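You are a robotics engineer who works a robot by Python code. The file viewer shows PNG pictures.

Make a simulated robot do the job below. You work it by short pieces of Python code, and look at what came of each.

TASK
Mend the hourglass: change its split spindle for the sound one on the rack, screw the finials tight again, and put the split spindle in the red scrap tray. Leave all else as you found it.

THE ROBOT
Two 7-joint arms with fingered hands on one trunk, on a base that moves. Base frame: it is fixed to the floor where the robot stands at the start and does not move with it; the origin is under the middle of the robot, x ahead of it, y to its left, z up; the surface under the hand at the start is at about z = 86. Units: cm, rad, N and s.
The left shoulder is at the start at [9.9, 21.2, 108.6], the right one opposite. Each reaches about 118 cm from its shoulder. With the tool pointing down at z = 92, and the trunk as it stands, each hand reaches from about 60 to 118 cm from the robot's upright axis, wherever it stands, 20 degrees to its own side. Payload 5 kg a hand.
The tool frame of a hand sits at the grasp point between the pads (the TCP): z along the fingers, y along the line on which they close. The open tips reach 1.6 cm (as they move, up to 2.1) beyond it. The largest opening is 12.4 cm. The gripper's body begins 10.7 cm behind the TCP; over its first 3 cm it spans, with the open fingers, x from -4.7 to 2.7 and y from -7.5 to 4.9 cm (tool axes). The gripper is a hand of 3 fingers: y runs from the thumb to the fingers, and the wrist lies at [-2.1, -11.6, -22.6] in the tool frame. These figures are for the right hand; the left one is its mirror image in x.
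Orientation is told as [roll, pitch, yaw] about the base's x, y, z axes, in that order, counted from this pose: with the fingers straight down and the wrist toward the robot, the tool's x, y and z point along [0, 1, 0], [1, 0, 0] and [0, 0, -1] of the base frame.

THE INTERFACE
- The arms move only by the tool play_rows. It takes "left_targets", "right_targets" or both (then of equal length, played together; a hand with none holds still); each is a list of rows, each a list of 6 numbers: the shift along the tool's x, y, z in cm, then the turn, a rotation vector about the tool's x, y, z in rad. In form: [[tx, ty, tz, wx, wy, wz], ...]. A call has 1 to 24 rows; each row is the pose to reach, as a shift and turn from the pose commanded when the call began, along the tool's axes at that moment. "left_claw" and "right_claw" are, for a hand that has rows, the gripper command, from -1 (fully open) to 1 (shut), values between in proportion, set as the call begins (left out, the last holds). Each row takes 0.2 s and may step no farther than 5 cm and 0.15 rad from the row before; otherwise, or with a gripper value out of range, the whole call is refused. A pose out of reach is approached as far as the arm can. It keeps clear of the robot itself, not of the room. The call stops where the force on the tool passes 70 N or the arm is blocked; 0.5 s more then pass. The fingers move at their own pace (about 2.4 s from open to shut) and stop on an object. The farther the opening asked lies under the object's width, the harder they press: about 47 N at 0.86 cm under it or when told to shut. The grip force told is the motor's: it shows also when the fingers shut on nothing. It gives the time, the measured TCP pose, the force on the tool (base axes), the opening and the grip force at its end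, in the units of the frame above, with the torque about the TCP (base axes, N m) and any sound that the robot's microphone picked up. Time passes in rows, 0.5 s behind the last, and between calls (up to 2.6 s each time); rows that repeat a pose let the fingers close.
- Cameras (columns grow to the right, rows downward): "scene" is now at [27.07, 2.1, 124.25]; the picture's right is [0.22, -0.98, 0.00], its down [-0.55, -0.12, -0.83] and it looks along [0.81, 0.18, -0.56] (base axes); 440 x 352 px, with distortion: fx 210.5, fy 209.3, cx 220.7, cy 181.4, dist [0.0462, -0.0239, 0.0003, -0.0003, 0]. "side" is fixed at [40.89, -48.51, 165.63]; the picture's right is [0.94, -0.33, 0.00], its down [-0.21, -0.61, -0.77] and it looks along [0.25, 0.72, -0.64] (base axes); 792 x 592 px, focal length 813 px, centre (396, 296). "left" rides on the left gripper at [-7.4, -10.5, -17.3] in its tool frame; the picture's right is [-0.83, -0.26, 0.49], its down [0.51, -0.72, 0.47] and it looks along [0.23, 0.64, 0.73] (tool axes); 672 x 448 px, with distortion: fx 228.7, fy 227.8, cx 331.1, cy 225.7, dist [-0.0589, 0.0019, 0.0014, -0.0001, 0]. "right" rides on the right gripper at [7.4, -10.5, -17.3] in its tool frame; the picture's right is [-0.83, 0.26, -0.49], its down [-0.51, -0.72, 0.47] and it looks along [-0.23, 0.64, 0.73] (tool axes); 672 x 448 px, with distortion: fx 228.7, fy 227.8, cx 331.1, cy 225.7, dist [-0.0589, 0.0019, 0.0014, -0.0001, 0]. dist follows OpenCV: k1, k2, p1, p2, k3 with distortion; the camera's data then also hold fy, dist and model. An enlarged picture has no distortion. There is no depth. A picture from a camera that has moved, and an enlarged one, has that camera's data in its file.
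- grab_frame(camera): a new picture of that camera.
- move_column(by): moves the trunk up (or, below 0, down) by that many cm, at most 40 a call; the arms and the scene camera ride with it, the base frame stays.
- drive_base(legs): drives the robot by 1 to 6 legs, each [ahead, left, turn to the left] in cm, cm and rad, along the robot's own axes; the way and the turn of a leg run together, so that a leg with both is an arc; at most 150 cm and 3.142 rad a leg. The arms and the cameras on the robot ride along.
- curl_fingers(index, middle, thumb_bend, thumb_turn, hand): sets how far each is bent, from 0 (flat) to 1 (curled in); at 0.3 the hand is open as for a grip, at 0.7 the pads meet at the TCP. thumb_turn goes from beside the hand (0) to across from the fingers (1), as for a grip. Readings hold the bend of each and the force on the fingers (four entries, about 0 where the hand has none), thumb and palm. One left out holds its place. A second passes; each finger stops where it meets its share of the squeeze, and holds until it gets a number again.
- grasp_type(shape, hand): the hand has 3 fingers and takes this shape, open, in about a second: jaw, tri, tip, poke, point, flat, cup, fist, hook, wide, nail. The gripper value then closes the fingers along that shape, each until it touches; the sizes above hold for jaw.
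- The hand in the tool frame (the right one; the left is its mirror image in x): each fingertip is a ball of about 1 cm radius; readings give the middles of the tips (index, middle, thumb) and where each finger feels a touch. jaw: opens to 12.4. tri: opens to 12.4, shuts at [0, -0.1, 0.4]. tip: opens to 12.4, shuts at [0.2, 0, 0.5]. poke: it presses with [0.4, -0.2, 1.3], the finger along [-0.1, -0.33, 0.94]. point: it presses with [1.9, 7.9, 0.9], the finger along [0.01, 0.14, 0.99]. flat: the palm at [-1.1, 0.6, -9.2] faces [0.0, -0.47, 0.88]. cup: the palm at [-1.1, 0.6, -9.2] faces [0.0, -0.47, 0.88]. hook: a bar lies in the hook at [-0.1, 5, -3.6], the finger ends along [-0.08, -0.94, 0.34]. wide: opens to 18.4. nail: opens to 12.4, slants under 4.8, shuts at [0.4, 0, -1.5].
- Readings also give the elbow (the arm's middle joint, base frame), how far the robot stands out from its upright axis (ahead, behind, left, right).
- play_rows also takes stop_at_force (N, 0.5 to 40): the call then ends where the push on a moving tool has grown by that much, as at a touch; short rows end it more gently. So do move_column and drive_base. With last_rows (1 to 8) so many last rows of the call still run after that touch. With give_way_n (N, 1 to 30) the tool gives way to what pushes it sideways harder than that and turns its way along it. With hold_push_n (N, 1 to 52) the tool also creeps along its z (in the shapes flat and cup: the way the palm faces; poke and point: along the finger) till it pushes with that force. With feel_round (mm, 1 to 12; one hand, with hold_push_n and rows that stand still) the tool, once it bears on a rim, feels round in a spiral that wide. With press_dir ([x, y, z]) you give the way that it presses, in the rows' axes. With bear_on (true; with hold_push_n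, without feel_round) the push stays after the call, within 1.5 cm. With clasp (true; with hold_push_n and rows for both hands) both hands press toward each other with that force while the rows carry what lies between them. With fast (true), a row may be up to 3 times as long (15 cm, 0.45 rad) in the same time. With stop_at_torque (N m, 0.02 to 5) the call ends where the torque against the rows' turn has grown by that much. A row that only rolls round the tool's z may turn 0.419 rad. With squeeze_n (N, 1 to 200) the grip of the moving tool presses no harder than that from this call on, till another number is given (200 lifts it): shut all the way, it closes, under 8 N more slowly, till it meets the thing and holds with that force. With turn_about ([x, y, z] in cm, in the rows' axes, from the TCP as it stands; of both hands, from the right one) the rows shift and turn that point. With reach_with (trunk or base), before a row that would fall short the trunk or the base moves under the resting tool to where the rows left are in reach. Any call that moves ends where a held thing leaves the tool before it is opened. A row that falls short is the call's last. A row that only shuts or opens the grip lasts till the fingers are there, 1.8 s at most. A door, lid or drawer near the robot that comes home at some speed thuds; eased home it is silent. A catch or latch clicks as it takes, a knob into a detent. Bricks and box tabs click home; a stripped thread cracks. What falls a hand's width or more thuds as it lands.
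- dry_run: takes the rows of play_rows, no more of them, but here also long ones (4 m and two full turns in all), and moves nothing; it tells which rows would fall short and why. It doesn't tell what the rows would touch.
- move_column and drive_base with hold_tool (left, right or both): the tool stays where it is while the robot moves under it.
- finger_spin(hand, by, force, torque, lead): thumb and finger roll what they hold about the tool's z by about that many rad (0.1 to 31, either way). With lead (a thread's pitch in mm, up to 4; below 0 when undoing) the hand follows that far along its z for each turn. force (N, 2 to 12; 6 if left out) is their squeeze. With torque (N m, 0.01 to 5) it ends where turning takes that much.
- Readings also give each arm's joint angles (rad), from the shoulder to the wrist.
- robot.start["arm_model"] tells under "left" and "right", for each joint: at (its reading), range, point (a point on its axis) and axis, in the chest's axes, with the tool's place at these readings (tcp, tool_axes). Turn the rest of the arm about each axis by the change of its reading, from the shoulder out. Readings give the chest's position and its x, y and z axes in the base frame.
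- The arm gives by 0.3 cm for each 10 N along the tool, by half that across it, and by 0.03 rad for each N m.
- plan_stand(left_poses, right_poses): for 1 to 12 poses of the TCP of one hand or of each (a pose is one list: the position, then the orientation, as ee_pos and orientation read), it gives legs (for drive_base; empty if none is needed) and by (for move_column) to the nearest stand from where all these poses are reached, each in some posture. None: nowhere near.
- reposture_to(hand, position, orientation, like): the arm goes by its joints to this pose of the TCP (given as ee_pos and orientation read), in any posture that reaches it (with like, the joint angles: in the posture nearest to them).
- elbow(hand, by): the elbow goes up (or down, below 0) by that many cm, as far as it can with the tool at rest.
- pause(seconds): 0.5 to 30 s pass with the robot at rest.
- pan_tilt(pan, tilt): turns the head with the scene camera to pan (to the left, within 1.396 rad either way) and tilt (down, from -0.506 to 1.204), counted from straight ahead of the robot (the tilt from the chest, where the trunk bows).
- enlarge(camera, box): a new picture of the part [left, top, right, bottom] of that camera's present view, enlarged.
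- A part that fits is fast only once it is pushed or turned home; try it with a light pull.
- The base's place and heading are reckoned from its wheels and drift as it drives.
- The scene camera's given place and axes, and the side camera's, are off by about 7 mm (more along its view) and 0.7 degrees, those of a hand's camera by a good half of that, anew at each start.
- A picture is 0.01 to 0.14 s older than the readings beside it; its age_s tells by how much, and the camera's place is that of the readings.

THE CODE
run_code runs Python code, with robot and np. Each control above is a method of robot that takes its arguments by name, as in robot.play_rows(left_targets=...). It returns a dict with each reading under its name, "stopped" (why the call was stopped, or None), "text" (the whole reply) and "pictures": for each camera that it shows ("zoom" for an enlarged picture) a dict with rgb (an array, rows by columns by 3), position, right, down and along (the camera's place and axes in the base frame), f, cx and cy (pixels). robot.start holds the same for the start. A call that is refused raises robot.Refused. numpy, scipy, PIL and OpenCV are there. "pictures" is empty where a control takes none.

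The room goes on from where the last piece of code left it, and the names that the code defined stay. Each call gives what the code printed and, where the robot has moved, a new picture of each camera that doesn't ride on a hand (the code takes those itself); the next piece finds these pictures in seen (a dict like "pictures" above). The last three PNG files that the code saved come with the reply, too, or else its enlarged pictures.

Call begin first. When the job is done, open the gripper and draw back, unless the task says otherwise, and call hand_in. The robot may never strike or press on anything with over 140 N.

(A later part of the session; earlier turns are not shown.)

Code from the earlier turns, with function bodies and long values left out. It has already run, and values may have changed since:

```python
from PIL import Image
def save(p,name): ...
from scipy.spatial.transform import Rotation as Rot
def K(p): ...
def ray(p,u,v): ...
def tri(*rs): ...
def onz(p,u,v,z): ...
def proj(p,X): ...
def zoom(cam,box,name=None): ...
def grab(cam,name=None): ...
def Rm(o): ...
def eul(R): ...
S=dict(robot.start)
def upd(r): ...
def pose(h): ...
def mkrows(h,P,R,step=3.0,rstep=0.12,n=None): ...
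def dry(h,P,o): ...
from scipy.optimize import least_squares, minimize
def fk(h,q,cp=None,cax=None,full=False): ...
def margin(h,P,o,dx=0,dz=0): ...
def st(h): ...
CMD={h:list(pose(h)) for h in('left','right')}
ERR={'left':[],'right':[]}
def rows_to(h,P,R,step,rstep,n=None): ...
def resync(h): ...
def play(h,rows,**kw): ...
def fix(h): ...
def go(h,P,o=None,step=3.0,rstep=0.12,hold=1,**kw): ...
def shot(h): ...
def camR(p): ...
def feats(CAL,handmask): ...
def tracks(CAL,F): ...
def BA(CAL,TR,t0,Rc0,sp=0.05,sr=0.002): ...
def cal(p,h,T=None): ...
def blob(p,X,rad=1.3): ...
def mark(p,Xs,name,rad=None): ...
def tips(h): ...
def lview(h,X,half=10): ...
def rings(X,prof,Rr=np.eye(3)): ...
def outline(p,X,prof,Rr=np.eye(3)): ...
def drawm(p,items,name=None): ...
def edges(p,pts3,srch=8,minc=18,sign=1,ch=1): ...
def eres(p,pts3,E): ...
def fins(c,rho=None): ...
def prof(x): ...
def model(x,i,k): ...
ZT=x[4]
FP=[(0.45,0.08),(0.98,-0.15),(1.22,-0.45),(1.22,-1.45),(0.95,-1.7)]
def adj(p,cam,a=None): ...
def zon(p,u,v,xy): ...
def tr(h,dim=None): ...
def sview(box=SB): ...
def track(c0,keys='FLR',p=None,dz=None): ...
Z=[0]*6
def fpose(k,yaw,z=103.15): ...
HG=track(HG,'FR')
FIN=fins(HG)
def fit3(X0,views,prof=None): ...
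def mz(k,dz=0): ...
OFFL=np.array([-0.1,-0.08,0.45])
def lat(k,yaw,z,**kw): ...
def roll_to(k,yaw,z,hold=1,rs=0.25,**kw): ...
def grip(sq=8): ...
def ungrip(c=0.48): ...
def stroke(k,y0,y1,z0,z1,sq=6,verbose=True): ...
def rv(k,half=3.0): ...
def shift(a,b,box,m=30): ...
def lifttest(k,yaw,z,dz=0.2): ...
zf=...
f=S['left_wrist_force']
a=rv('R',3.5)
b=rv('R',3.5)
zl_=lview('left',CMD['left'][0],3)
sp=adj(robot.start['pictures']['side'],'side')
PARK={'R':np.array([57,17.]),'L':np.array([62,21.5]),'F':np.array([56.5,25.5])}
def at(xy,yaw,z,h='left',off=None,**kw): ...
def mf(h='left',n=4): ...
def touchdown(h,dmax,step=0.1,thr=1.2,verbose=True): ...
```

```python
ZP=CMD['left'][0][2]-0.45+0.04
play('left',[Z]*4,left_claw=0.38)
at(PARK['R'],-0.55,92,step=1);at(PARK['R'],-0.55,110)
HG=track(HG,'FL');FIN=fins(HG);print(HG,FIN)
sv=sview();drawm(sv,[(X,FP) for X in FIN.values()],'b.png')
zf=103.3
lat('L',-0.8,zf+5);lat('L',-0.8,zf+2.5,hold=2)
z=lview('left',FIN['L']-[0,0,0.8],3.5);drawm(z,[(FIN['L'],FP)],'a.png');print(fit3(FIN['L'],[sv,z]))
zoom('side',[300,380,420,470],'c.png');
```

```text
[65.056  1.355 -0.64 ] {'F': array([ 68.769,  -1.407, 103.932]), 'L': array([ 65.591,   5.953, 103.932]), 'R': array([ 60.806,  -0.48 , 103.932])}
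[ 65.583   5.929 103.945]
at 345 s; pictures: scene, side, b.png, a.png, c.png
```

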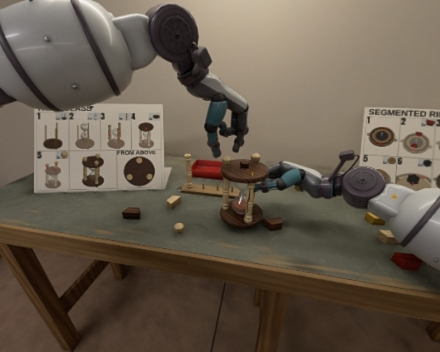

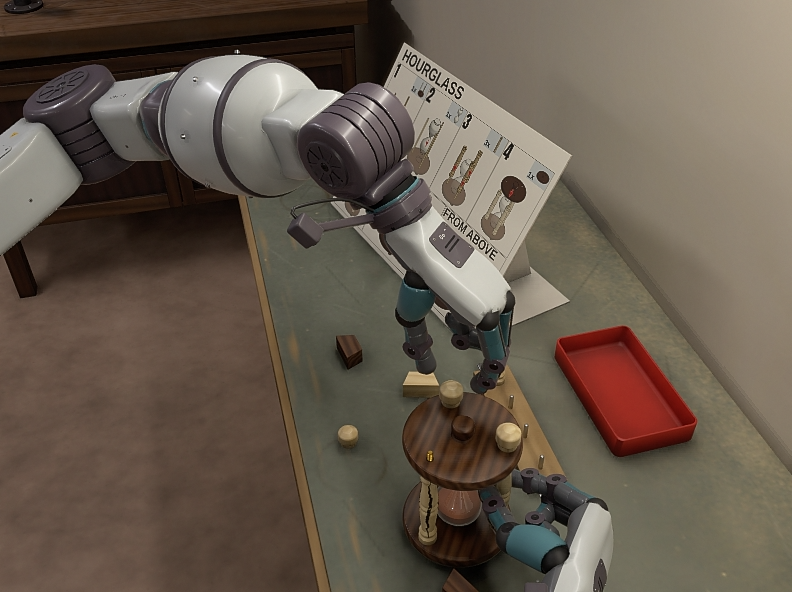

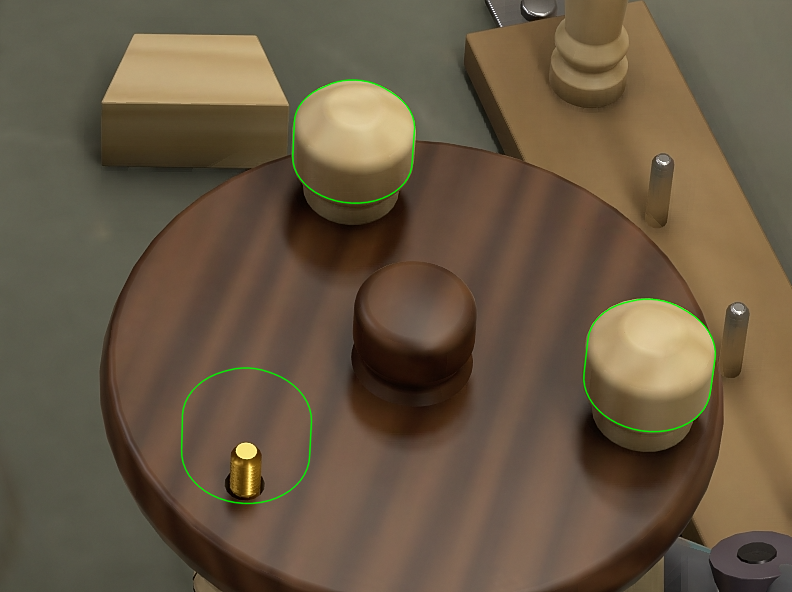

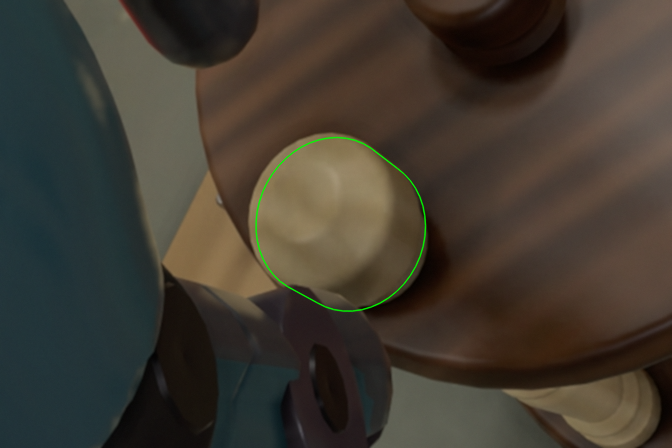

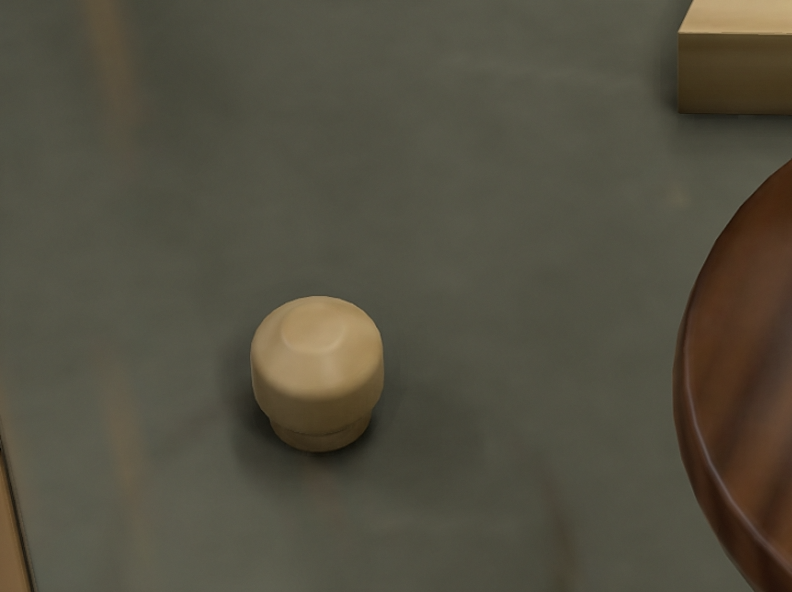

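```python
OFFL=np.array([-0.1,-0.16,0.45])
lat('L',-0.8,zf,step=0.6,hold=2,left_claw=0.42);grip(12);st('left');print(S.get('left_touch'))
aL=sview()
for i in range(13):
    r=roll_to('L',-0.8+0.04*(i+1),zf,hold=1);print(round(0.04*(i+1),2),r['left_ft_torque'],r['left_wrist_force'],r['right_ft_torque'],r['right_wrist_force'],r['left_orientation'][2])
roll_to('L',0.45,zf+0.02);ungrip();print(ERR['left'][-1]);st('left')
zf+=0.025
print(track(HG,'FL'))
save(rv('L'),'a.png')
```

```text
left pos [65.57, 5.82, 103.73] ori [-0.004, 0.0, -0.791] F [0.1, 0.5, 0.8] T [0.0, 0.01, 0.01] w 2.14 ff 11.6 tips [[-0.22, 1.72, 0.49], [1.15, -0.39, -7.03], [-0.01, -2.32, 0.17]] q [2.414, 0.744, -1.456, 1.763, 1.609, -1.162, 0.274]
[[-0.16, 1.03, 0.47], None, [0.08, -1.5, 0.29]]
0.04 [-0.01, -0.04, 0.01] [0.4, 2.0, 1.5] [-0.01, 0.01, -0.04] [0.9, -0.4, -0.6] -0.755
0.08 [-0.02, -0.01, -0.04] [0.7, 0.7, 2.8] [-0.01, 0.05, 0.01] [1.2, 1.5, -1.9] -0.712
0.12 [-0.02, -0.03, -0.04] [0.8, -0.2, 3.1] [-0.03, 0.03, -0.01] [1.4, 0.8, -1.6] -0.68
0.16 [-0.03, 0.01, -0.08] [-0.8, -0.5, 0.3] [-0.01, 0.04, 0.04] [0.4, 0.9, -2.3] -0.635
0.2 [-0.03, -0.02, -0.09] [-0.8, -0.3, 1.6] [0.05, 0.03, 0.03] [1.0, 0.9, -1.7] -0.594
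0.24 [-0.04, -0.06, -0.08] [-0.9, -0.2, 2.5] [-0.02, 0.01, -0.01] [0.6, 1.5, -1.4] -0.555
0.28 [-0.03, 0.05, -0.11] [-0.9, 0.1, 2.7] [-0.04, 0.05, -0.02] [0.7, -0.3, -1.1] -0.515
0.32 [-0.01, -0.04, -0.07] [0.6, 0.1, 2.8] [-0.04, 0.03, -0.01] [0.6, 0.8, -1.8] -0.473
0.36 [-0.05, -0.02, -0.06] [0.6, 0.0, 3.8] [-0.06, 0.03, 0.0] [0.9, 0.5, -2.1] -0.436
0.4 [-0.05, 0.0, -0.05] [-0.4, -0.8, 3.4] [0.0, 0.05, 0.01] [0.2, -0.1, -1.1] -0.393
0.44 [-0.02, -0.04, -0.05] [0.2, 0.4, 3.5] [-0.04, 0.03, 0.0] [0.5, 1.6, -1.4] -0.357
0.48 [-0.02, 0.02, -0.04] [-0.1, -0.5, 3.6] [0.0, 0.03, -0.02] [0.3, 1.0, -1.2] -0.312
0.52 [-0.03, -0.01, -0.08] [0.4, -1.3, 2.6] [0.02, 0.02, -0.01] [0.3, 1.3, -1.0] -0.275
[-0.132 -0.132  0.11   0.003 -0.005  0.005]
left pos [65.56, 5.98, 103.88] ori [0.0, -0.006, 0.455] F [-0.6, 0.0, 0.4] T [0.02, 0.02, 0.0] w 3.53 ff 0.0 tips [[-0.17, 2.62, 0.54], [1.31, -0.52, -5.85], [0.01, -2.58, 0.28]] q [2.592, 0.559, -1.653, 1.824, 1.265, -1.688, 1.66]
[65.038  1.396 -0.629]
at 360 s; pictures: scene, side, a.png
```

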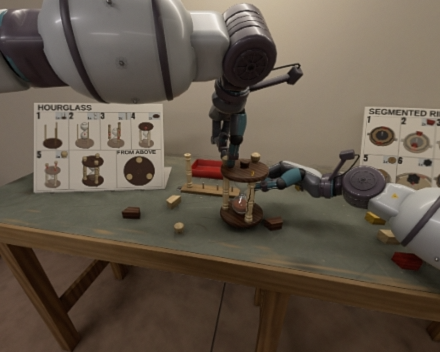

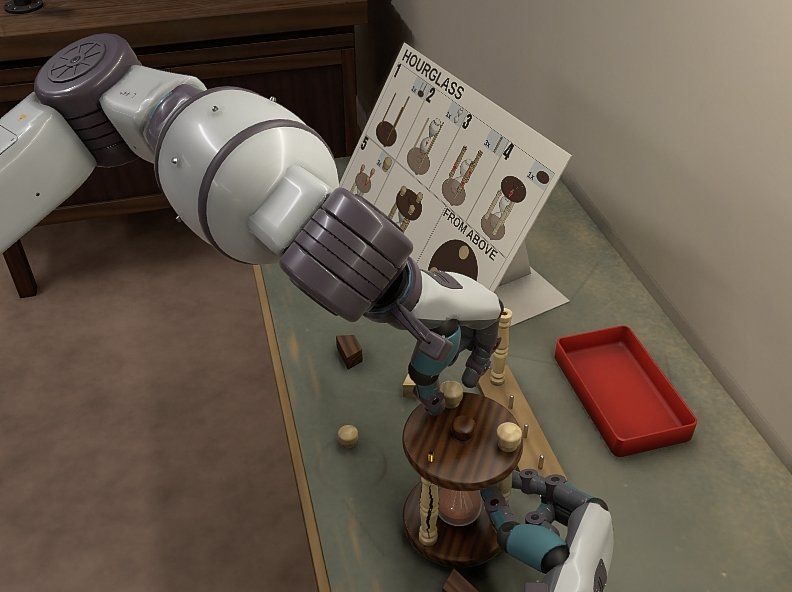

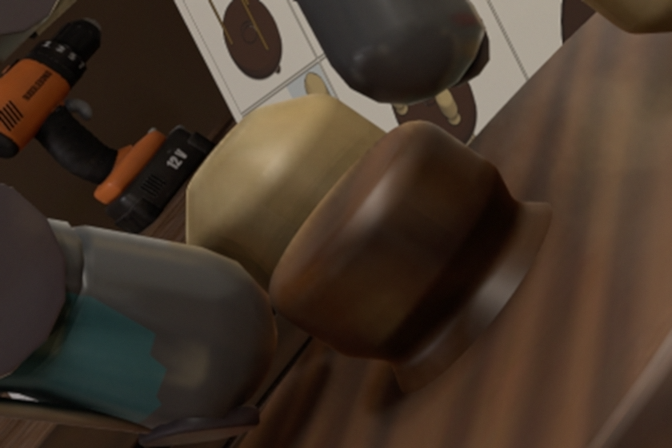

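```python
for i in range(18):
    stroke('L',-0.8,0.45,zf,zf+0.026,verbose=(i%3==0));zf+=0.026
st('right')
ims=[]
for i in range(8):
    roll_to('L',-0.8,zf);grip(6);zf+=0.026;roll_to('L',0.45,zf);f0=S['left_wrist_force']
    a,b,f=lifttest('L',0.45,zf,0.18);s1,q1=shift(a,b,(380,250,560,400));s2,q2=shift(a,b,(140,80,280,210))
    print(i,round(zf,2),f0,f,s1,s2,q2)
    if np.linalg.norm(s2-s1)>5: print('free');break
    roll_to('L',0.45,zf);ungrip()
Image.fromarray(np.hstack([a['rgb'],b['rgb']])).save('a.png');save(sview(),'b.png')
```

```text
L 103.35 F [1.6, 1.2, 0.5] T [0.0, 0.01, 0.01] w 1.99 RF [0.4, -1.2, 0.3] None
L 103.43 F [2.3, -2.2, -0.7] T [-0.05, -0.02, -0.03] w 1.81 RF [-0.7, 1.9, 1.6] None
L 103.51 F [1.2, 0.4, 3.1] T [0.01, -0.03, -0.03] w 1.44 RF [-1.6, 1.3, -1.1] None
L 103.58 F [2.2, 1.4, 1.5] T [0.03, -0.07, -0.07] w 1.85 RF [-0.4, 1.8, -0.8] None
L 103.66 F [-0.7, 1.5, 1.9] T [0.01, 0.01, 0.02] w 1.54 RF [1.1, -1.3, -4.8] None
L 103.74 F [-0.8, 1.8, 1.2] T [0.01, -0.01, -0.05] w 1.89 RF [1.2, -1.8, -2.9] None
right pos [68.75, -1.66, 95.13] ori [1.302, -0.001, 0.254] F [-0.3, 0.0, -1.8] T [0.01, 0.04, 0.02] w 1.09 ff 15.6 tips [[0.29, 1.32, 0.55], [-1.13, -0.2, -7.05], [0.05, -1.64, 0.34]] q [1.785, 0.852, -1.143, 1.714, -1.005, 0.506, -2.581]
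0 103.82 [-1.1, 3.8, 1.8] [-1.7, 3.1, -0.9] [0 0] [-3 -4] 0.99
1 103.84 [-0.6, 1.7, 1.5] [-1.3, 2.6, -1.0] [0 1] [-3 -2] 0.98
2 103.87 [-1.8, 2.4, 2.4] [-1.8, 0.9, -2.1] [0 1] [-3 -3] 0.99
3 103.9 [-1.2, 2.0, 0.7] [-0.1, 1.9, -0.4] [-1  3] [-9 -2] 0.98
free
at 568 s; pictures: scene, side, a.png, b.png
```

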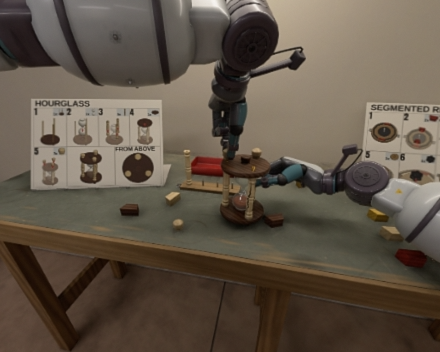

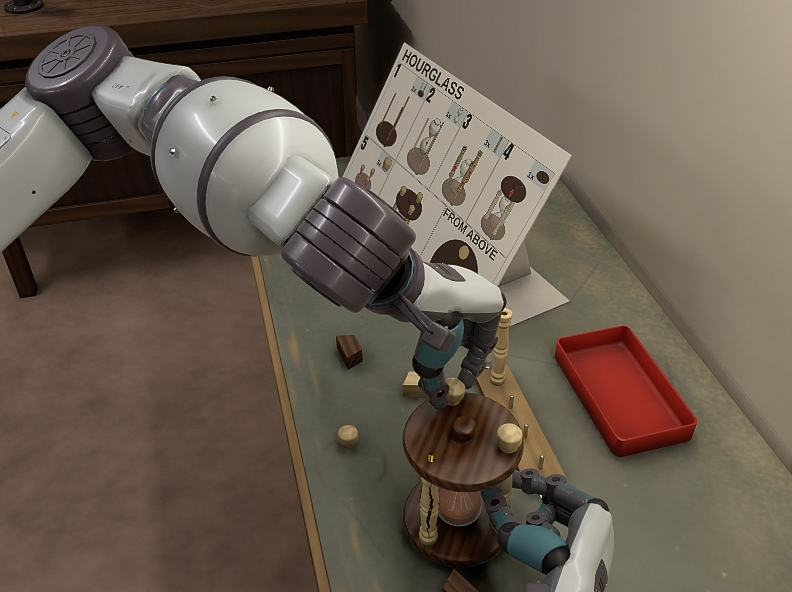

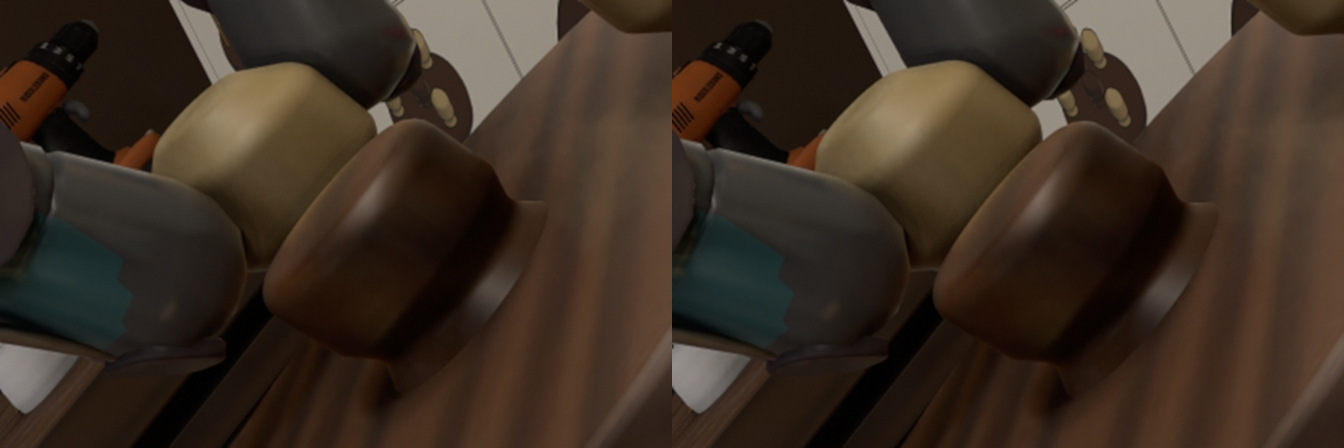

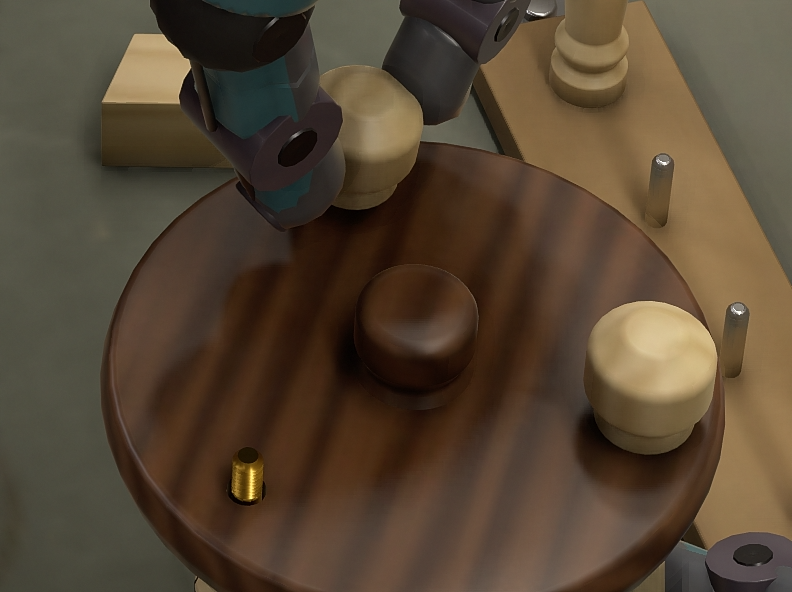

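```python
ok=True
for dz in (0.35,0.55,0.9):
    lat('L',0.45,zf+dz,step=0.1,hold=4);f=S.get('left_mean force');print(dz,f)
    if f[2]<-2.0: ok=False;break
if ok:
    lat('L',0.45,zf+3,step=0.7);save(sview(),'b.png')
    at(FIN['L']+[-1,3,0],0.2,109);at(PARK['L'],-0.55,109)
    at(PARK['L'],-0.55,88.4,step=2.5,hold=2);st('left')
    touchdown('left',1.0,0.12)
    zoom('side',[300,360,420,450],'c.png')
print(S['chest position'])
```

```text
0.35 [-0.16, 0.66, 0.57]
0.55 [-0.02, -0.21, -0.09]
0.9 [0.02, -0.12, -0.05]
left pos [62.2, 21.25, 88.99] ori [-0.001, -0.001, -0.545] F [0.1, -0.1, 0.7] T [0.02, -0.04, 0.0] w 1.82 ff 5.6 tips [[-0.25, 1.49, 0.44], [1.32, -0.28, -7.11], [-0.05, -2.38, 0.4]] q [2.306, 1.082, -1.562, 1.997, 1.386, -1.03, 0.433]
88.73 [-0.05 -0.09 -0.01] | 88.61 [-0.13  0.23 -0.06] | 88.49 [-0.05 -0.14  0.64] | 88.37 [-0.23  0.01 -0.12] | 88.25 [ 0.02 -0.09  0.1 ] | 88.13 [0.05 0.45 1.09] | 88.01 [0.33 0.75 2.09] | touch
[-3.35, 0.05, 107.77]
at 588 s; pictures: scene, side, b.png, c.png
```

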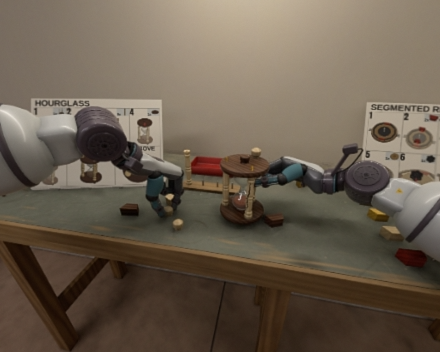

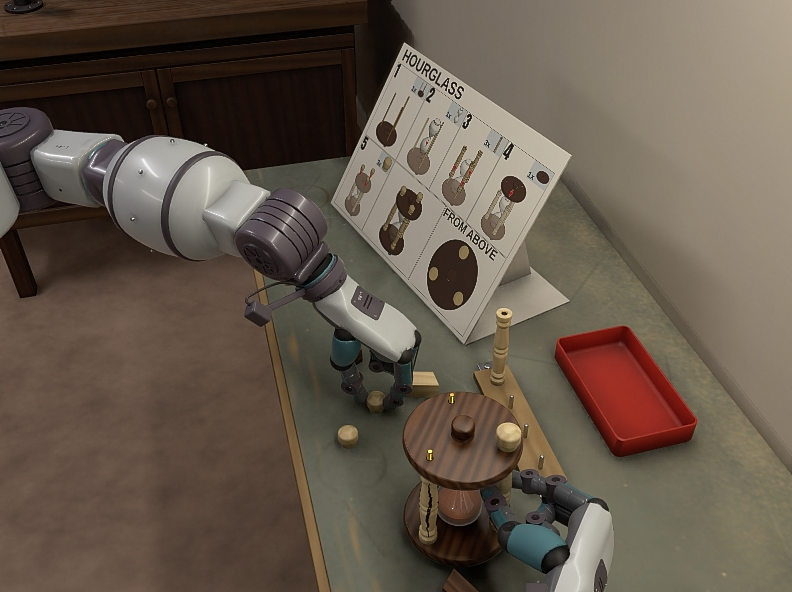

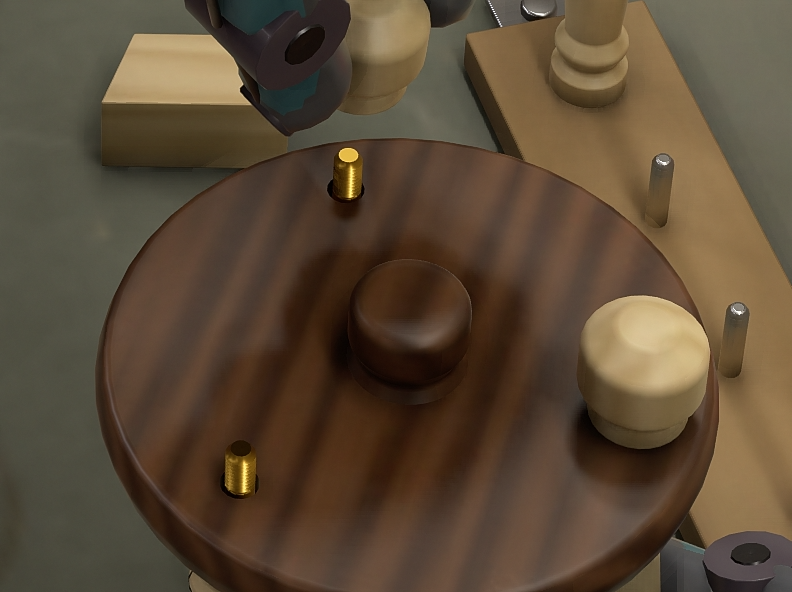

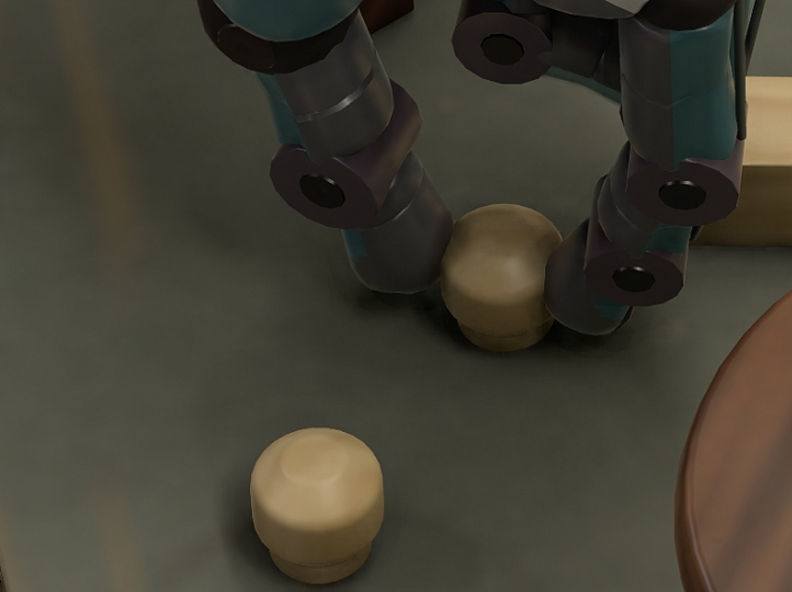

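```python
go('left',CMD['left'][0]+[0,0,0.1])
play('left',[Z]*4,left_claw=0.42)
at(PARK['L'],-0.55,92,step=1);at(PARK['L'],-0.55,110)
zoom('side',[300,360,420,450],'c.png')
for y in (0.25,0.9,1.4,-1.5,-2.1,-2.7):
    print(y,margin('left',np.array([68.8,-1.4,103.8]),[0,0,y]),dry('left',[68.8,-1.4,103.8],[0,0,y]).split('\n')[0])
sv=sview();save(sv,'b.png');print(S['trunk travel left (down, up)'])
```

```text
0.25 0.4 every row is in reach
0.9 0.23 every row is in reach
1.4 0.14 every row is in reach
-1.5 0.65 every row is in reach
-2.1 0.45 every row is in reach
-2.7 0.14 every row is in reach
[-25.3, 31.1]
at 594 s; pictures: scene, side, c.png, b.png
```

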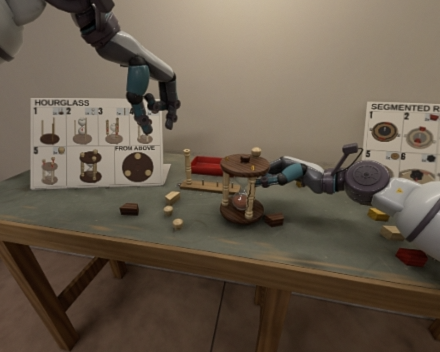

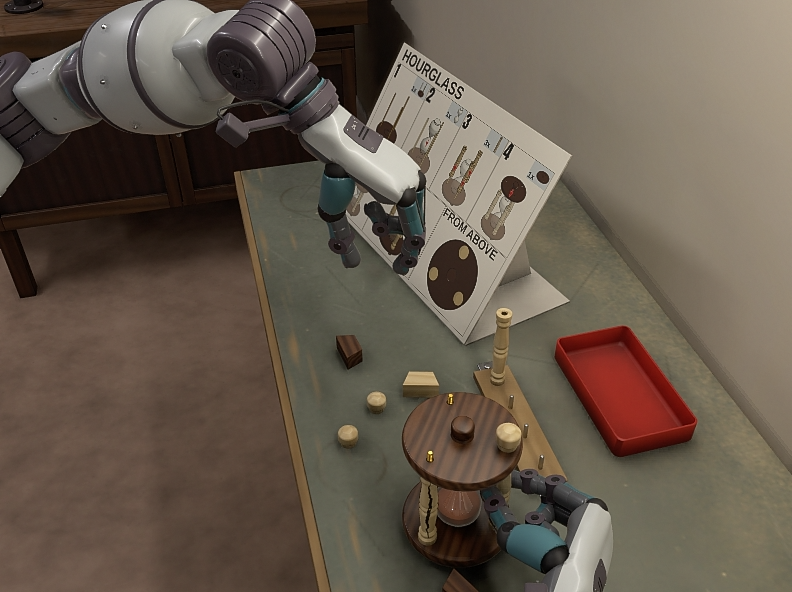

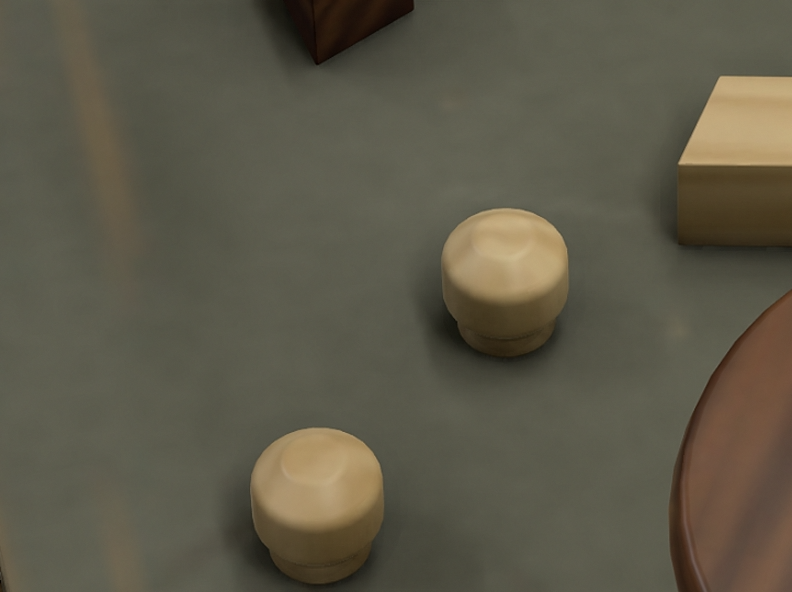

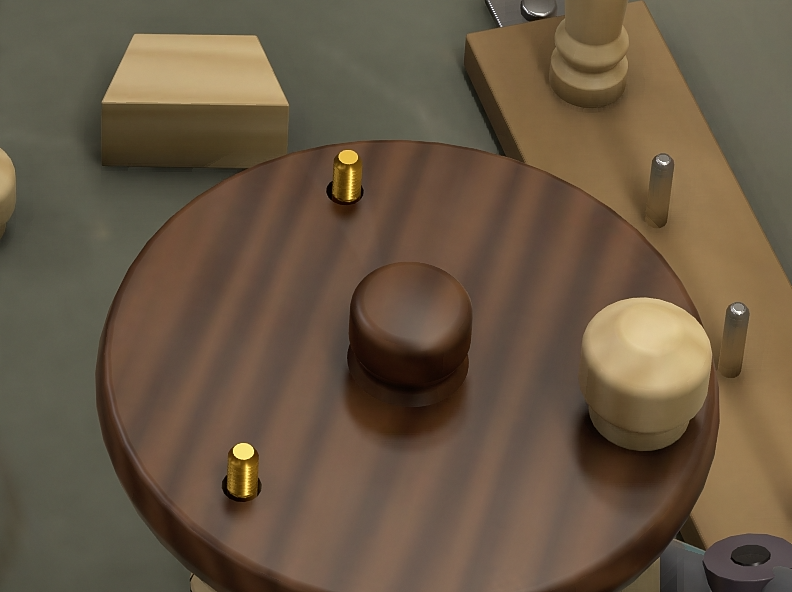

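```python
zf=103.3
at(FIN['F']+[-2,6,0],-1.2,110);lat('F',-2.5,zf+5);lat('F',-2.5,zf+2.5,hold=2);print(ERR['left'][-1],S['left_joint angles'])
z=lview('left',FIN['F']-[0,0,0.8],3.5)
def fit2(X0,views,prof=None):
    prof=prof or FP;X=np.array(X0,float)
    for sr in [16,9,5,4]:
        E=[edges(p,rings(X,prof),sr,12) for p in views]
        X[:2]=least_squares(lambda y:np.concatenate([eres(p,rings(np.r_[y,X[2]],prof),e) for p,e in zip(views,E)]),X[:2],loss='soft_l1',f_scale=1).x
    return X
print(fit2(FIN['F'],[sv]),fit2(FIN['F'],[z]));FIN['F']=fit2(FIN['F'],[sv,z])
lat('F',-2.5,zf,step=0.6,hold=2);grip(12);st('left');print(S.get('left_touch'))
a=lview('right',np.r_[FIN['R'][:2],101],5)
for i in range(8):
    r=roll_to('F',-2.5+0.05*(i+1),zf,hold=1);b=lview('right',np.r_[FIN['R'][:2],101],5);s=shift(a,b,(230,150,420,330),60)
    print(round(0.05*(i+1),2),r['left_ft_torque'],r['left_wrist_force'],r['right_ft_torque'],s)
    if np.linalg.norm(s[0])>35: break
Image.fromarray(np.hstack([a['rgb'],b['rgb']])).save('a.png')
```

```text
[-0.031 -0.147  0.12   0.002  0.002  0.009] [2.405, 0.206, -1.33, 0.894, 2.225, -1.965, -1.539]
[ 68.712  -1.36  103.932] [ 68.769  -1.407 103.932]
left pos [68.61, -1.63, 103.87] ori [-0.003, -0.003, -2.489] F [-0.5, 0.0, -0.4] T [0.03, 0.01, 0.01] w 1.87 ff 12.2 tips [[-0.19, 1.88, 0.42], [1.1, -0.31, -6.98], [-0.01, -2.01, 0.35]] q [2.403, 0.229, -1.363, 0.932, 2.241, -1.93, -1.546]
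[[-0.41, 1.17, 0.44], None, [-0.18, -1.27, 0.25]]
0.05 [0.0, -0.01, -0.07] [-0.6, 0.3, 0.6] [-0.04, 0.01, 0.02] (array([0, 0]), 1.0)
0.1 [0.03, 0.01, -0.05] [-0.3, 0.8, -0.6] [-0.02, 0.06, 0.04] (array([1, 0]), 0.98)
0.15 [0.02, -0.03, -0.11] [0.6, -0.2, 0.9] [-0.04, 0.06, 0.02] (array([ 1, -1]), 0.96)
0.2 [0.02, 0.01, -0.09] [0.1, 0.3, 0.1] [-0.05, 0.02, 0.02] (array([1, 0]), 0.96)
0.25 [0.02, -0.01, -0.1] [0.8, 0.1, 1.2] [-0.02, -0.02, 0.05] (array([1, 1]), 0.96)
0.3 [0.03, -0.01, -0.11] [0.0, 1.5, 0.0] [-0.04, 0.02, 0.03] (array([2, 3]), 0.94)
0.35 [0.02, -0.01, -0.1] [1.6, 0.9, 1.0] [0.03, 0.03, 0.03] (array([1, 6]), 0.93)
0.4 [-0.03, 0.02, -0.05] [1.0, 1.2, 0.3] [0.02, -0.02, 0.06] (array([0, 4]), 0.94)
at 609 s; pictures: scene, side, a.png
```

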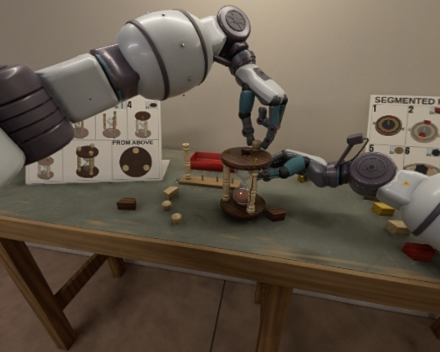

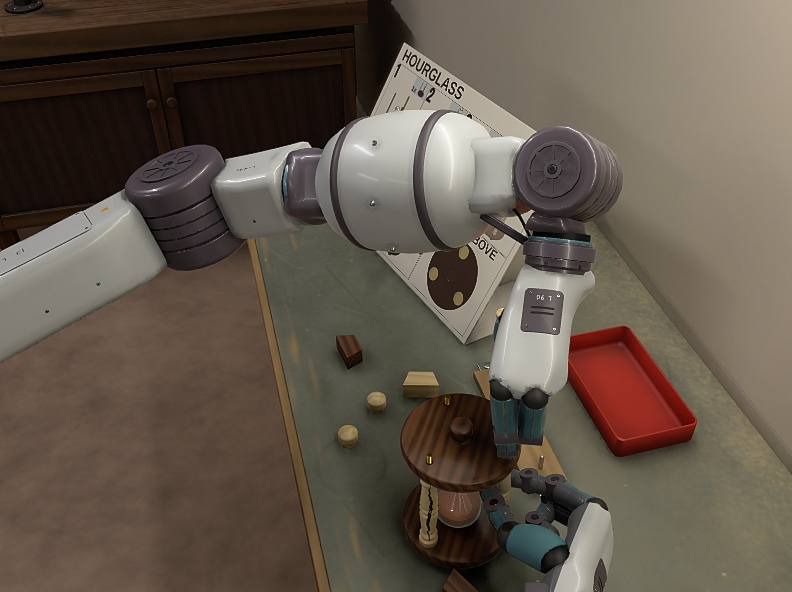

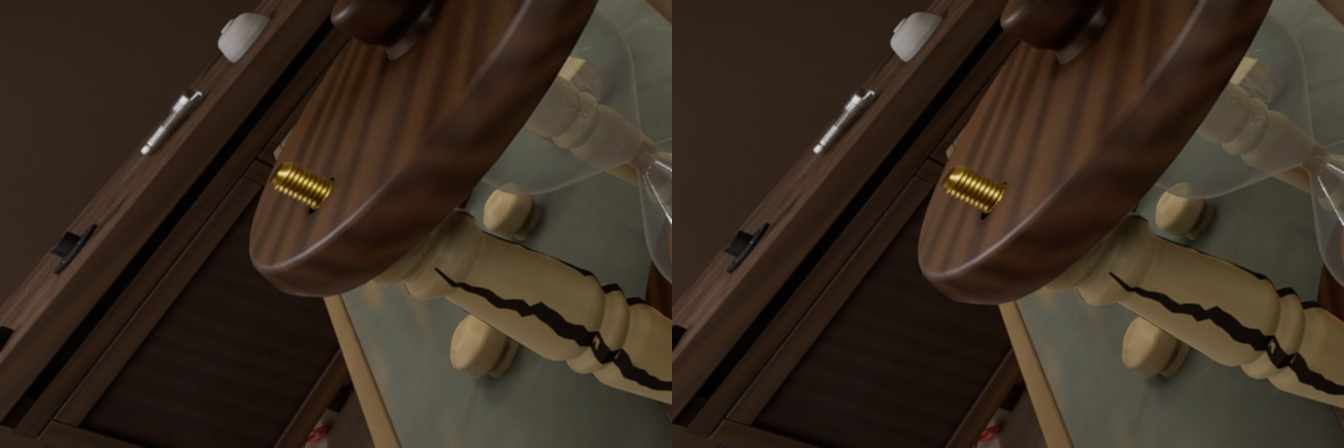

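```python
a=sview([385,365,535,570])
roll_to('F',-1.25,zf+0.02);st('left');ungrip();zf+=0.025
b=sview([385,365,535,570]);st('right')
Image.fromarray(np.hstack([a['rgb'],b['rgb']])).save('a.png')
z=lview('left',FIN['F']-[0,0,0.8],3.5);drawm(z,[(FIN['F'],FP)],'b.png')
z=rv('F');drawm(z,[(FIN['F'],FP)],'c.png');print(S['chest position'])
```

```text
left pos [68.86, -1.62, 104.12] ori [0.003, -0.006, -1.242] F [4.1, 1.2, 4.5] T [-0.03, -0.04, 0.05] w 1.52 ff 11.7 tips [[-0.31, 1.39, 0.38], [1.21, -0.27, -7.03], [0.16, -1.69, 0.31]] q [2.515, 0.548, -1.534, 1.477, 1.986, -1.148, -0.312]
right pos [68.88, -1.65, 95.07] ori [1.302, -0.002, 0.253] F [0.1, 0.3, -1.0] T [-0.04, 0.05, -0.05] w 1.12 ff 14.8 tips [[0.37, 1.22, 0.48], [-1.13, -0.2, -7.05], [0.2, -1.64, 0.32]] q [1.847, 0.867, -1.162, 1.737, -1.016, 0.503, -2.531]
[-3.02, 0.1, 106.08]
at 613 s; pictures: scene, side, a.png, b.png, c.png
```

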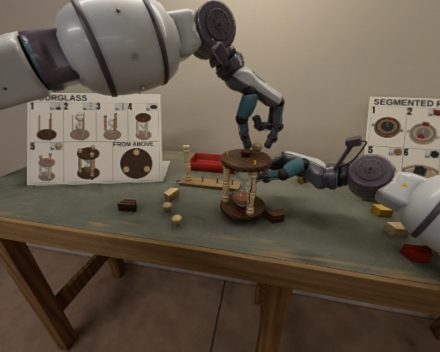

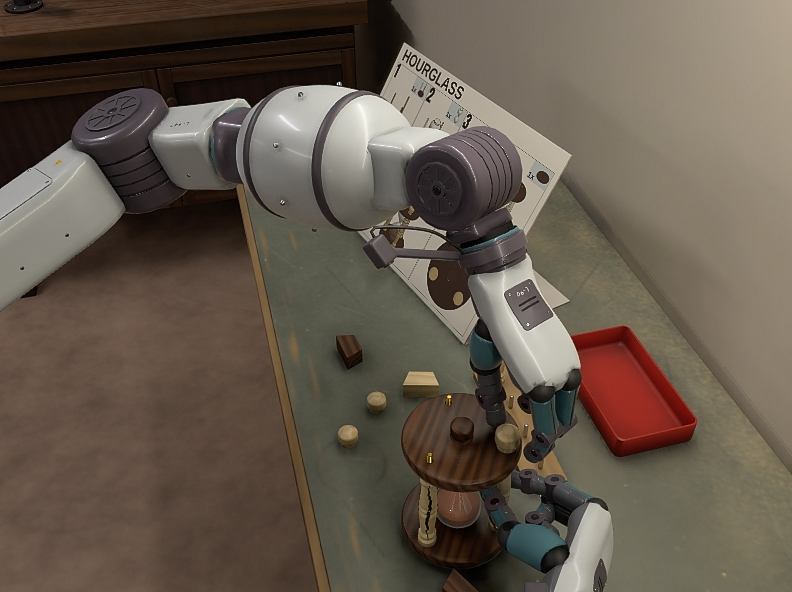

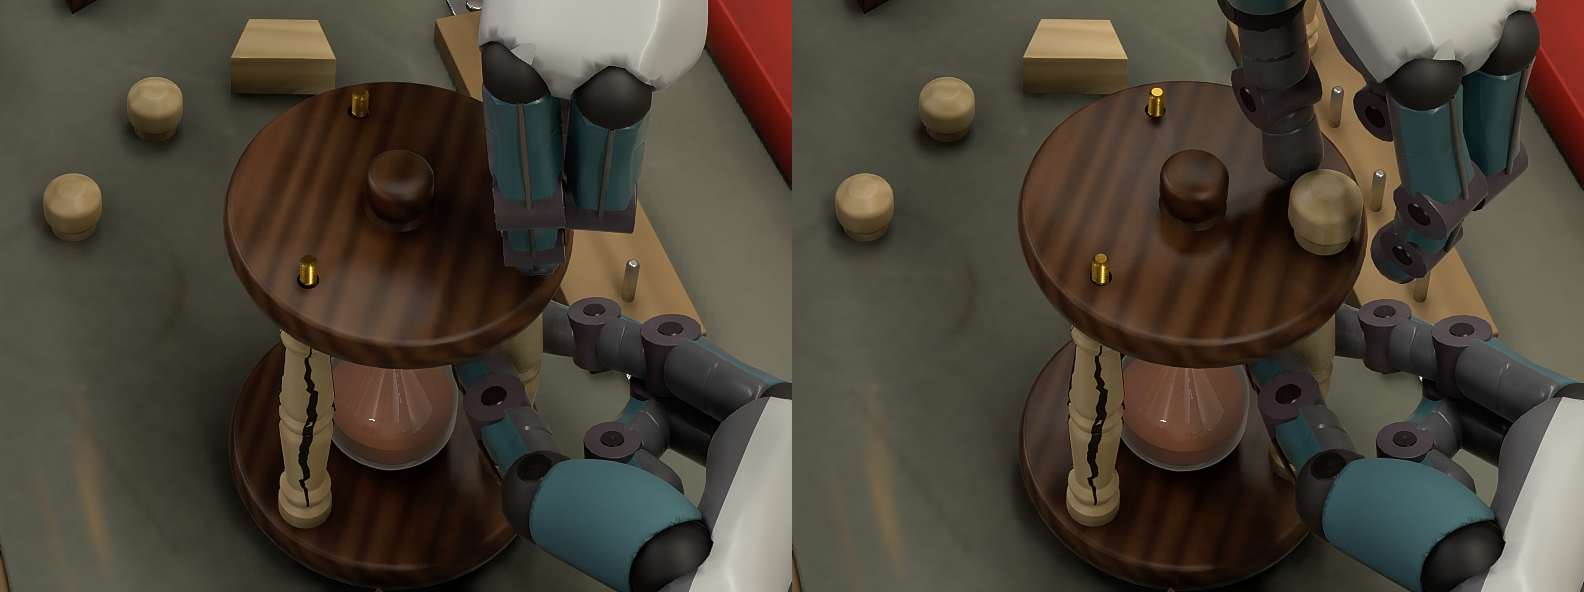

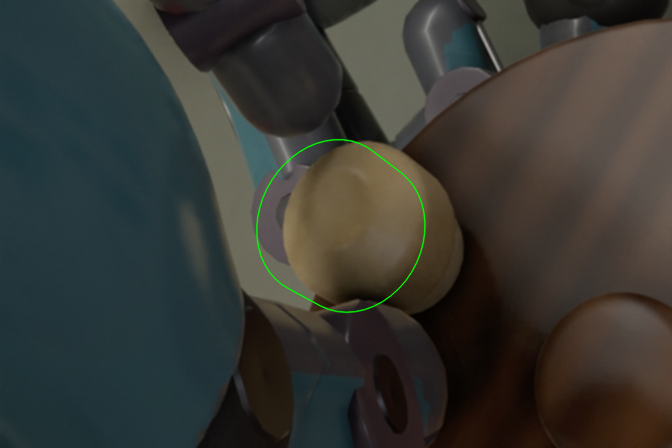

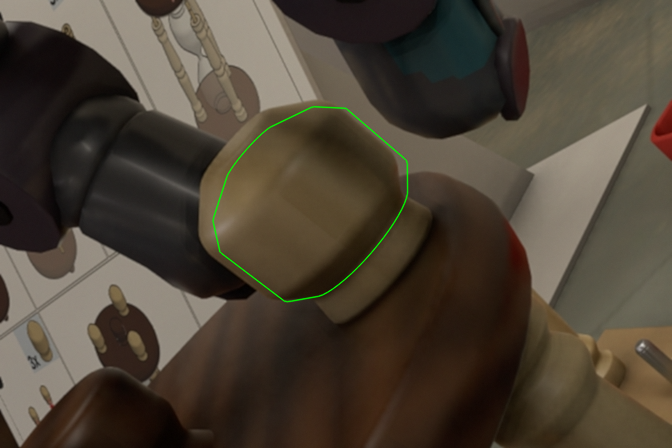

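```python
st('left');print(CMD['left'][0],eul(CMD['left'][1]),ERR['left'][-1],S['robot x, y, heading'])
s=sview([460,385,580,475]);s['rgb']=drawm(s,[(FIN['F'],FP)]);mark(s,tips('left')+tips('right'),'a.png',1.0)
z=lview('left',FIN['F']-[0,0,0.8],3.5);zr=rv('F')
print(fit2(FIN['F'],[s]),fit2(FIN['F']+[-0.4,0,0],[z]),fit2(FIN['F'],[zr]))
print(np.array(ERR['left'][-12:]))
```

```text
left pos [69.22, -1.49, 104.12] ori [0.0, -0.004, -1.245] F [-0.3, 0.2, 0.3] T [0.0, -0.02, 0.01] w 3.15 ff 0.0 tips [[-0.13, 2.65, 0.59], [1.23, -0.36, -5.7], [0.0, -2.69, 0.29]] q [2.515, 0.546, -1.532, 1.471, 1.988, -1.154, -0.318]
[ 68.858  -1.481 103.77 ] [ 0.    0.   -1.25] [ 0.362 -0.009  0.35  -0.004 -0.001  0.005] [-12.0, 0.09, 0.003]
[ 68.71   -1.363 103.932] [ 68.221  -1.242 103.932] [ 69.254   0.458 103.932]
[[-0.044 -0.104  0.09   0.001  0.003  0.009]
 [-0.034 -0.094  0.12   0.001  0.004  0.011]
 [-0.033 -0.081  0.12   0.004  0.006  0.003]
 [ 0.048  0.092  0.09   0.004  0.005  0.004]
 [ 0.009  0.074  0.13   0.003  0.003  0.006]
 [ 0.01   0.086  0.17  -0.005  0.002 -0.001]
 [ 0.02   0.068  0.16  -0.003  0.003  0.004]
 [ 0.161  0.109  0.19   0.     0.002  0.007]
 [ 0.101  0.059  0.2   -0.     0.001  0.004]
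 [ 0.152  0.089  0.19   0.002  0.003  0.009]
 [ 0.002 -0.139  0.35  -0.005 -0.005  0.008]
 [ 0.362 -0.009  0.35  -0.004 -0.001  0.005]]
at 613 s; pictures: a.png
```

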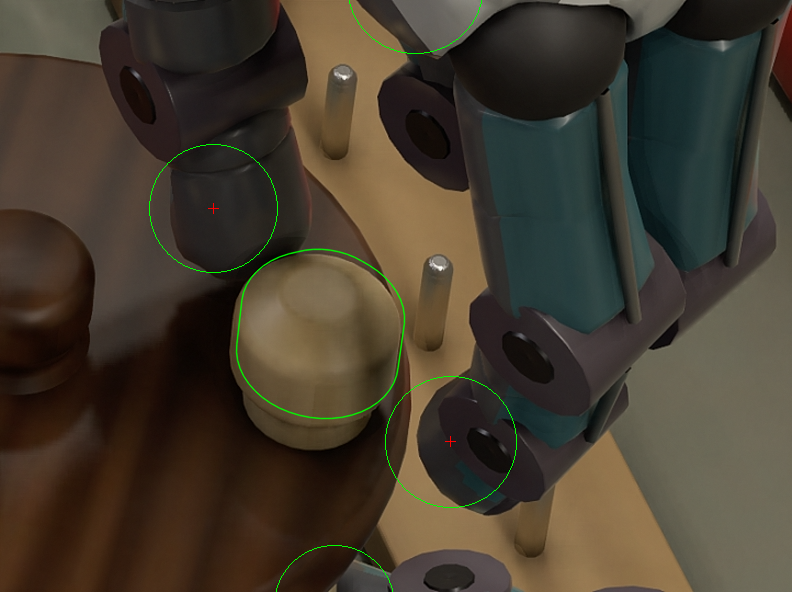

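```python
lat('F',-1.25,zf+2.5,step=0.6,hold=2);print(ERR['left'][-1],S['chest position'])
for y in (-1.6,-1.9,-2.2,-1.9,-1.6,-1.25,-1.6):
    lat('F',y,zf+2.5,hold=2);print(y,ERR['left'][-1],S['chest position'],S['left_joint angles'])
```

```text
[ 0.122 -0.079  0.115 -0.004 -0.001  0.005] [-3.03, 0.1, 106.08]
-1.6 [ 0.142 -0.087  0.135 -0.003  0.002  0.002] [-2.99, -0.07, 106.15] [2.466, 0.466, -1.421, 1.3, 2.133, -1.374, -0.709]
-1.9 [ 0.025 -0.206  0.245 -0.001 -0.001  0.003] [-3.05, 0.06, 106.43] [2.429, 0.391, -1.374, 1.169, 2.201, -1.557, -1.002]
-2.2 [ 0.051 -0.191  0.135  0.002 -0.003  0.005] [-2.79, 0.1, 105.26] [2.461, 0.304, -1.384, 1.026, 2.272, -1.754, -1.281]
-1.9 [ 0.145 -0.186  0.185  0.001  0.001  0.004] [-2.84, 0.02, 105.89] [2.454, 0.391, -1.398, 1.164, 2.222, -1.553, -1.005]
-1.6 [ 0.262 -0.037  0.215  0.     0.004  0.007] [-2.82, 0.01, 105.89] [2.501, 0.469, -1.473, 1.3, 2.171, -1.353, -0.719]
-1.25 [ 0.232 -0.029  0.225  0.    -0.001  0.006] [-2.82, -0.0, 105.89] [2.555, 0.536, -1.536, 1.445, 2.019, -1.182, -0.323]
-1.6 [ 0.102 -0.167  0.135 -0.007  0.001  0.006] [-2.8, -0.0, 105.88] [2.473, 0.469, -1.428, 1.302, 2.142, -1.368, -0.707]
at 624 s; pictures: scene, side
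```

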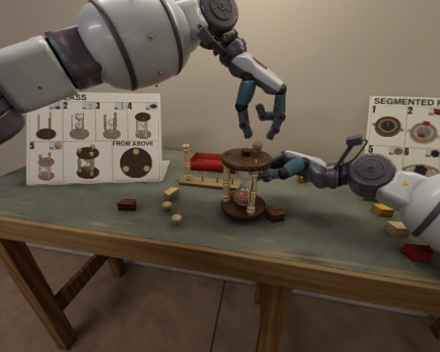

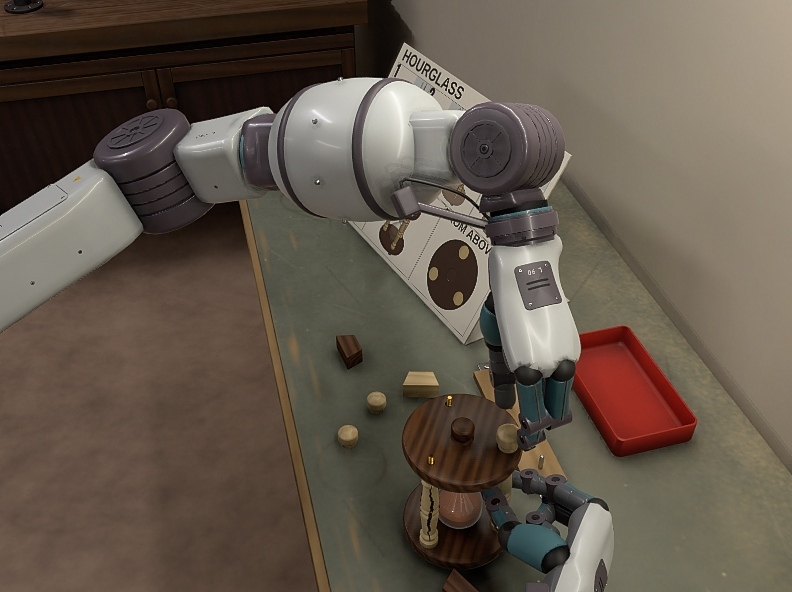

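```python
def nudge(h,g=0.3,n=1):
    e=g*np.mean(ERR[h][-n:],0);CMD[h]=[CMD[h][0]+e[:3],Rot.from_rotvec(e[3:]).as_matrix()@CMD[h][1]];return e
nudge('left',1.0,8)
def stroke(k,y0,y1,z0,z1,sq=6,verbose=True,rel=True):
    roll_to(k,y0,z0);nudge('left',0.2);grip(sq);r=roll_to(k,y1,z1)
    if verbose: print(k,round(z1,2),'F',r['left_wrist_force'],'T',r['left_ft_torque'],'w',r['left_gripper_width'],'RF',r['right_wrist_force'],r['stopped'],ERR['left'][-1][:3])
    if rel: ungrip();nudge('left',0.2)
    return r
lat('F',-1.3,zf+2.5,hold=2)
s=sview();z=lview('left',FIN['F']-[0,0,0.8],3.5);print(fit2(FIN['F'],[s]),fit2(FIN['F']+[-0.1,0,0],[z]))
FIN['F']=fit2(FIN['F'],[s,z])
lat('F',-1.3,zf,step=0.6,hold=2)
for i in range(12):
    stroke('F',-2.15,-1.2,zf,zf+0.02,verbose=(i%2==0));zf+=0.02
z=lview('left',FIN['F']-[0,0,0.8],3.5);drawm(z,[(FIN['F']+[0,0,zf-103.3],FP)],'b.png');save(rv('F'),'c.png');print(S['chest position'])
```

```text
[ 68.712  -1.458 103.932] [ 68.715  -1.463 103.932]
F 103.34 F [2.0, 0.7, 1.4] T [0.04, 0.04, -0.02] w 1.91 RF [0.2, -1.2, 2.2] None [-0.054  0.144  0.035]
F 103.38 F [1.3, 0.7, -0.5] T [-0.01, -0.03, -0.04] w 1.8 RF [0.3, -0.7, 0.0] None [0.076 0.064 0.005]
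F 103.42 F [1.5, 1.2, -0.5] T [-0.01, -0.03, -0.04] w 1.64 RF [0.3, -2.0, 1.0] None [-0.004 -0.036 -0.075]
F 103.46 F [1.0, 1.3, -0.5] T [0.0, 0.02, -0.07] w 1.74 RF [-0.2, -1.3, -0.9] None [ 0.176  0.084 -0.005]
F 103.5 F [1.6, 2.3, 0.5] T [0.04, 0.0, -0.04] w 1.79 RF [-1.1, -1.7, 0.4] None [-0.034  0.074  0.025]
F 103.54 F [0.1, 0.7, -1.3] T [0.01, -0.05, 0.0] w 1.97 RF [0.1, -0.4, -1.1] None [-0.084  0.034 -0.065]
[-2.63, -0.04, 104.67]
at 724 s; pictures: scene, side, b.png, c.png
```

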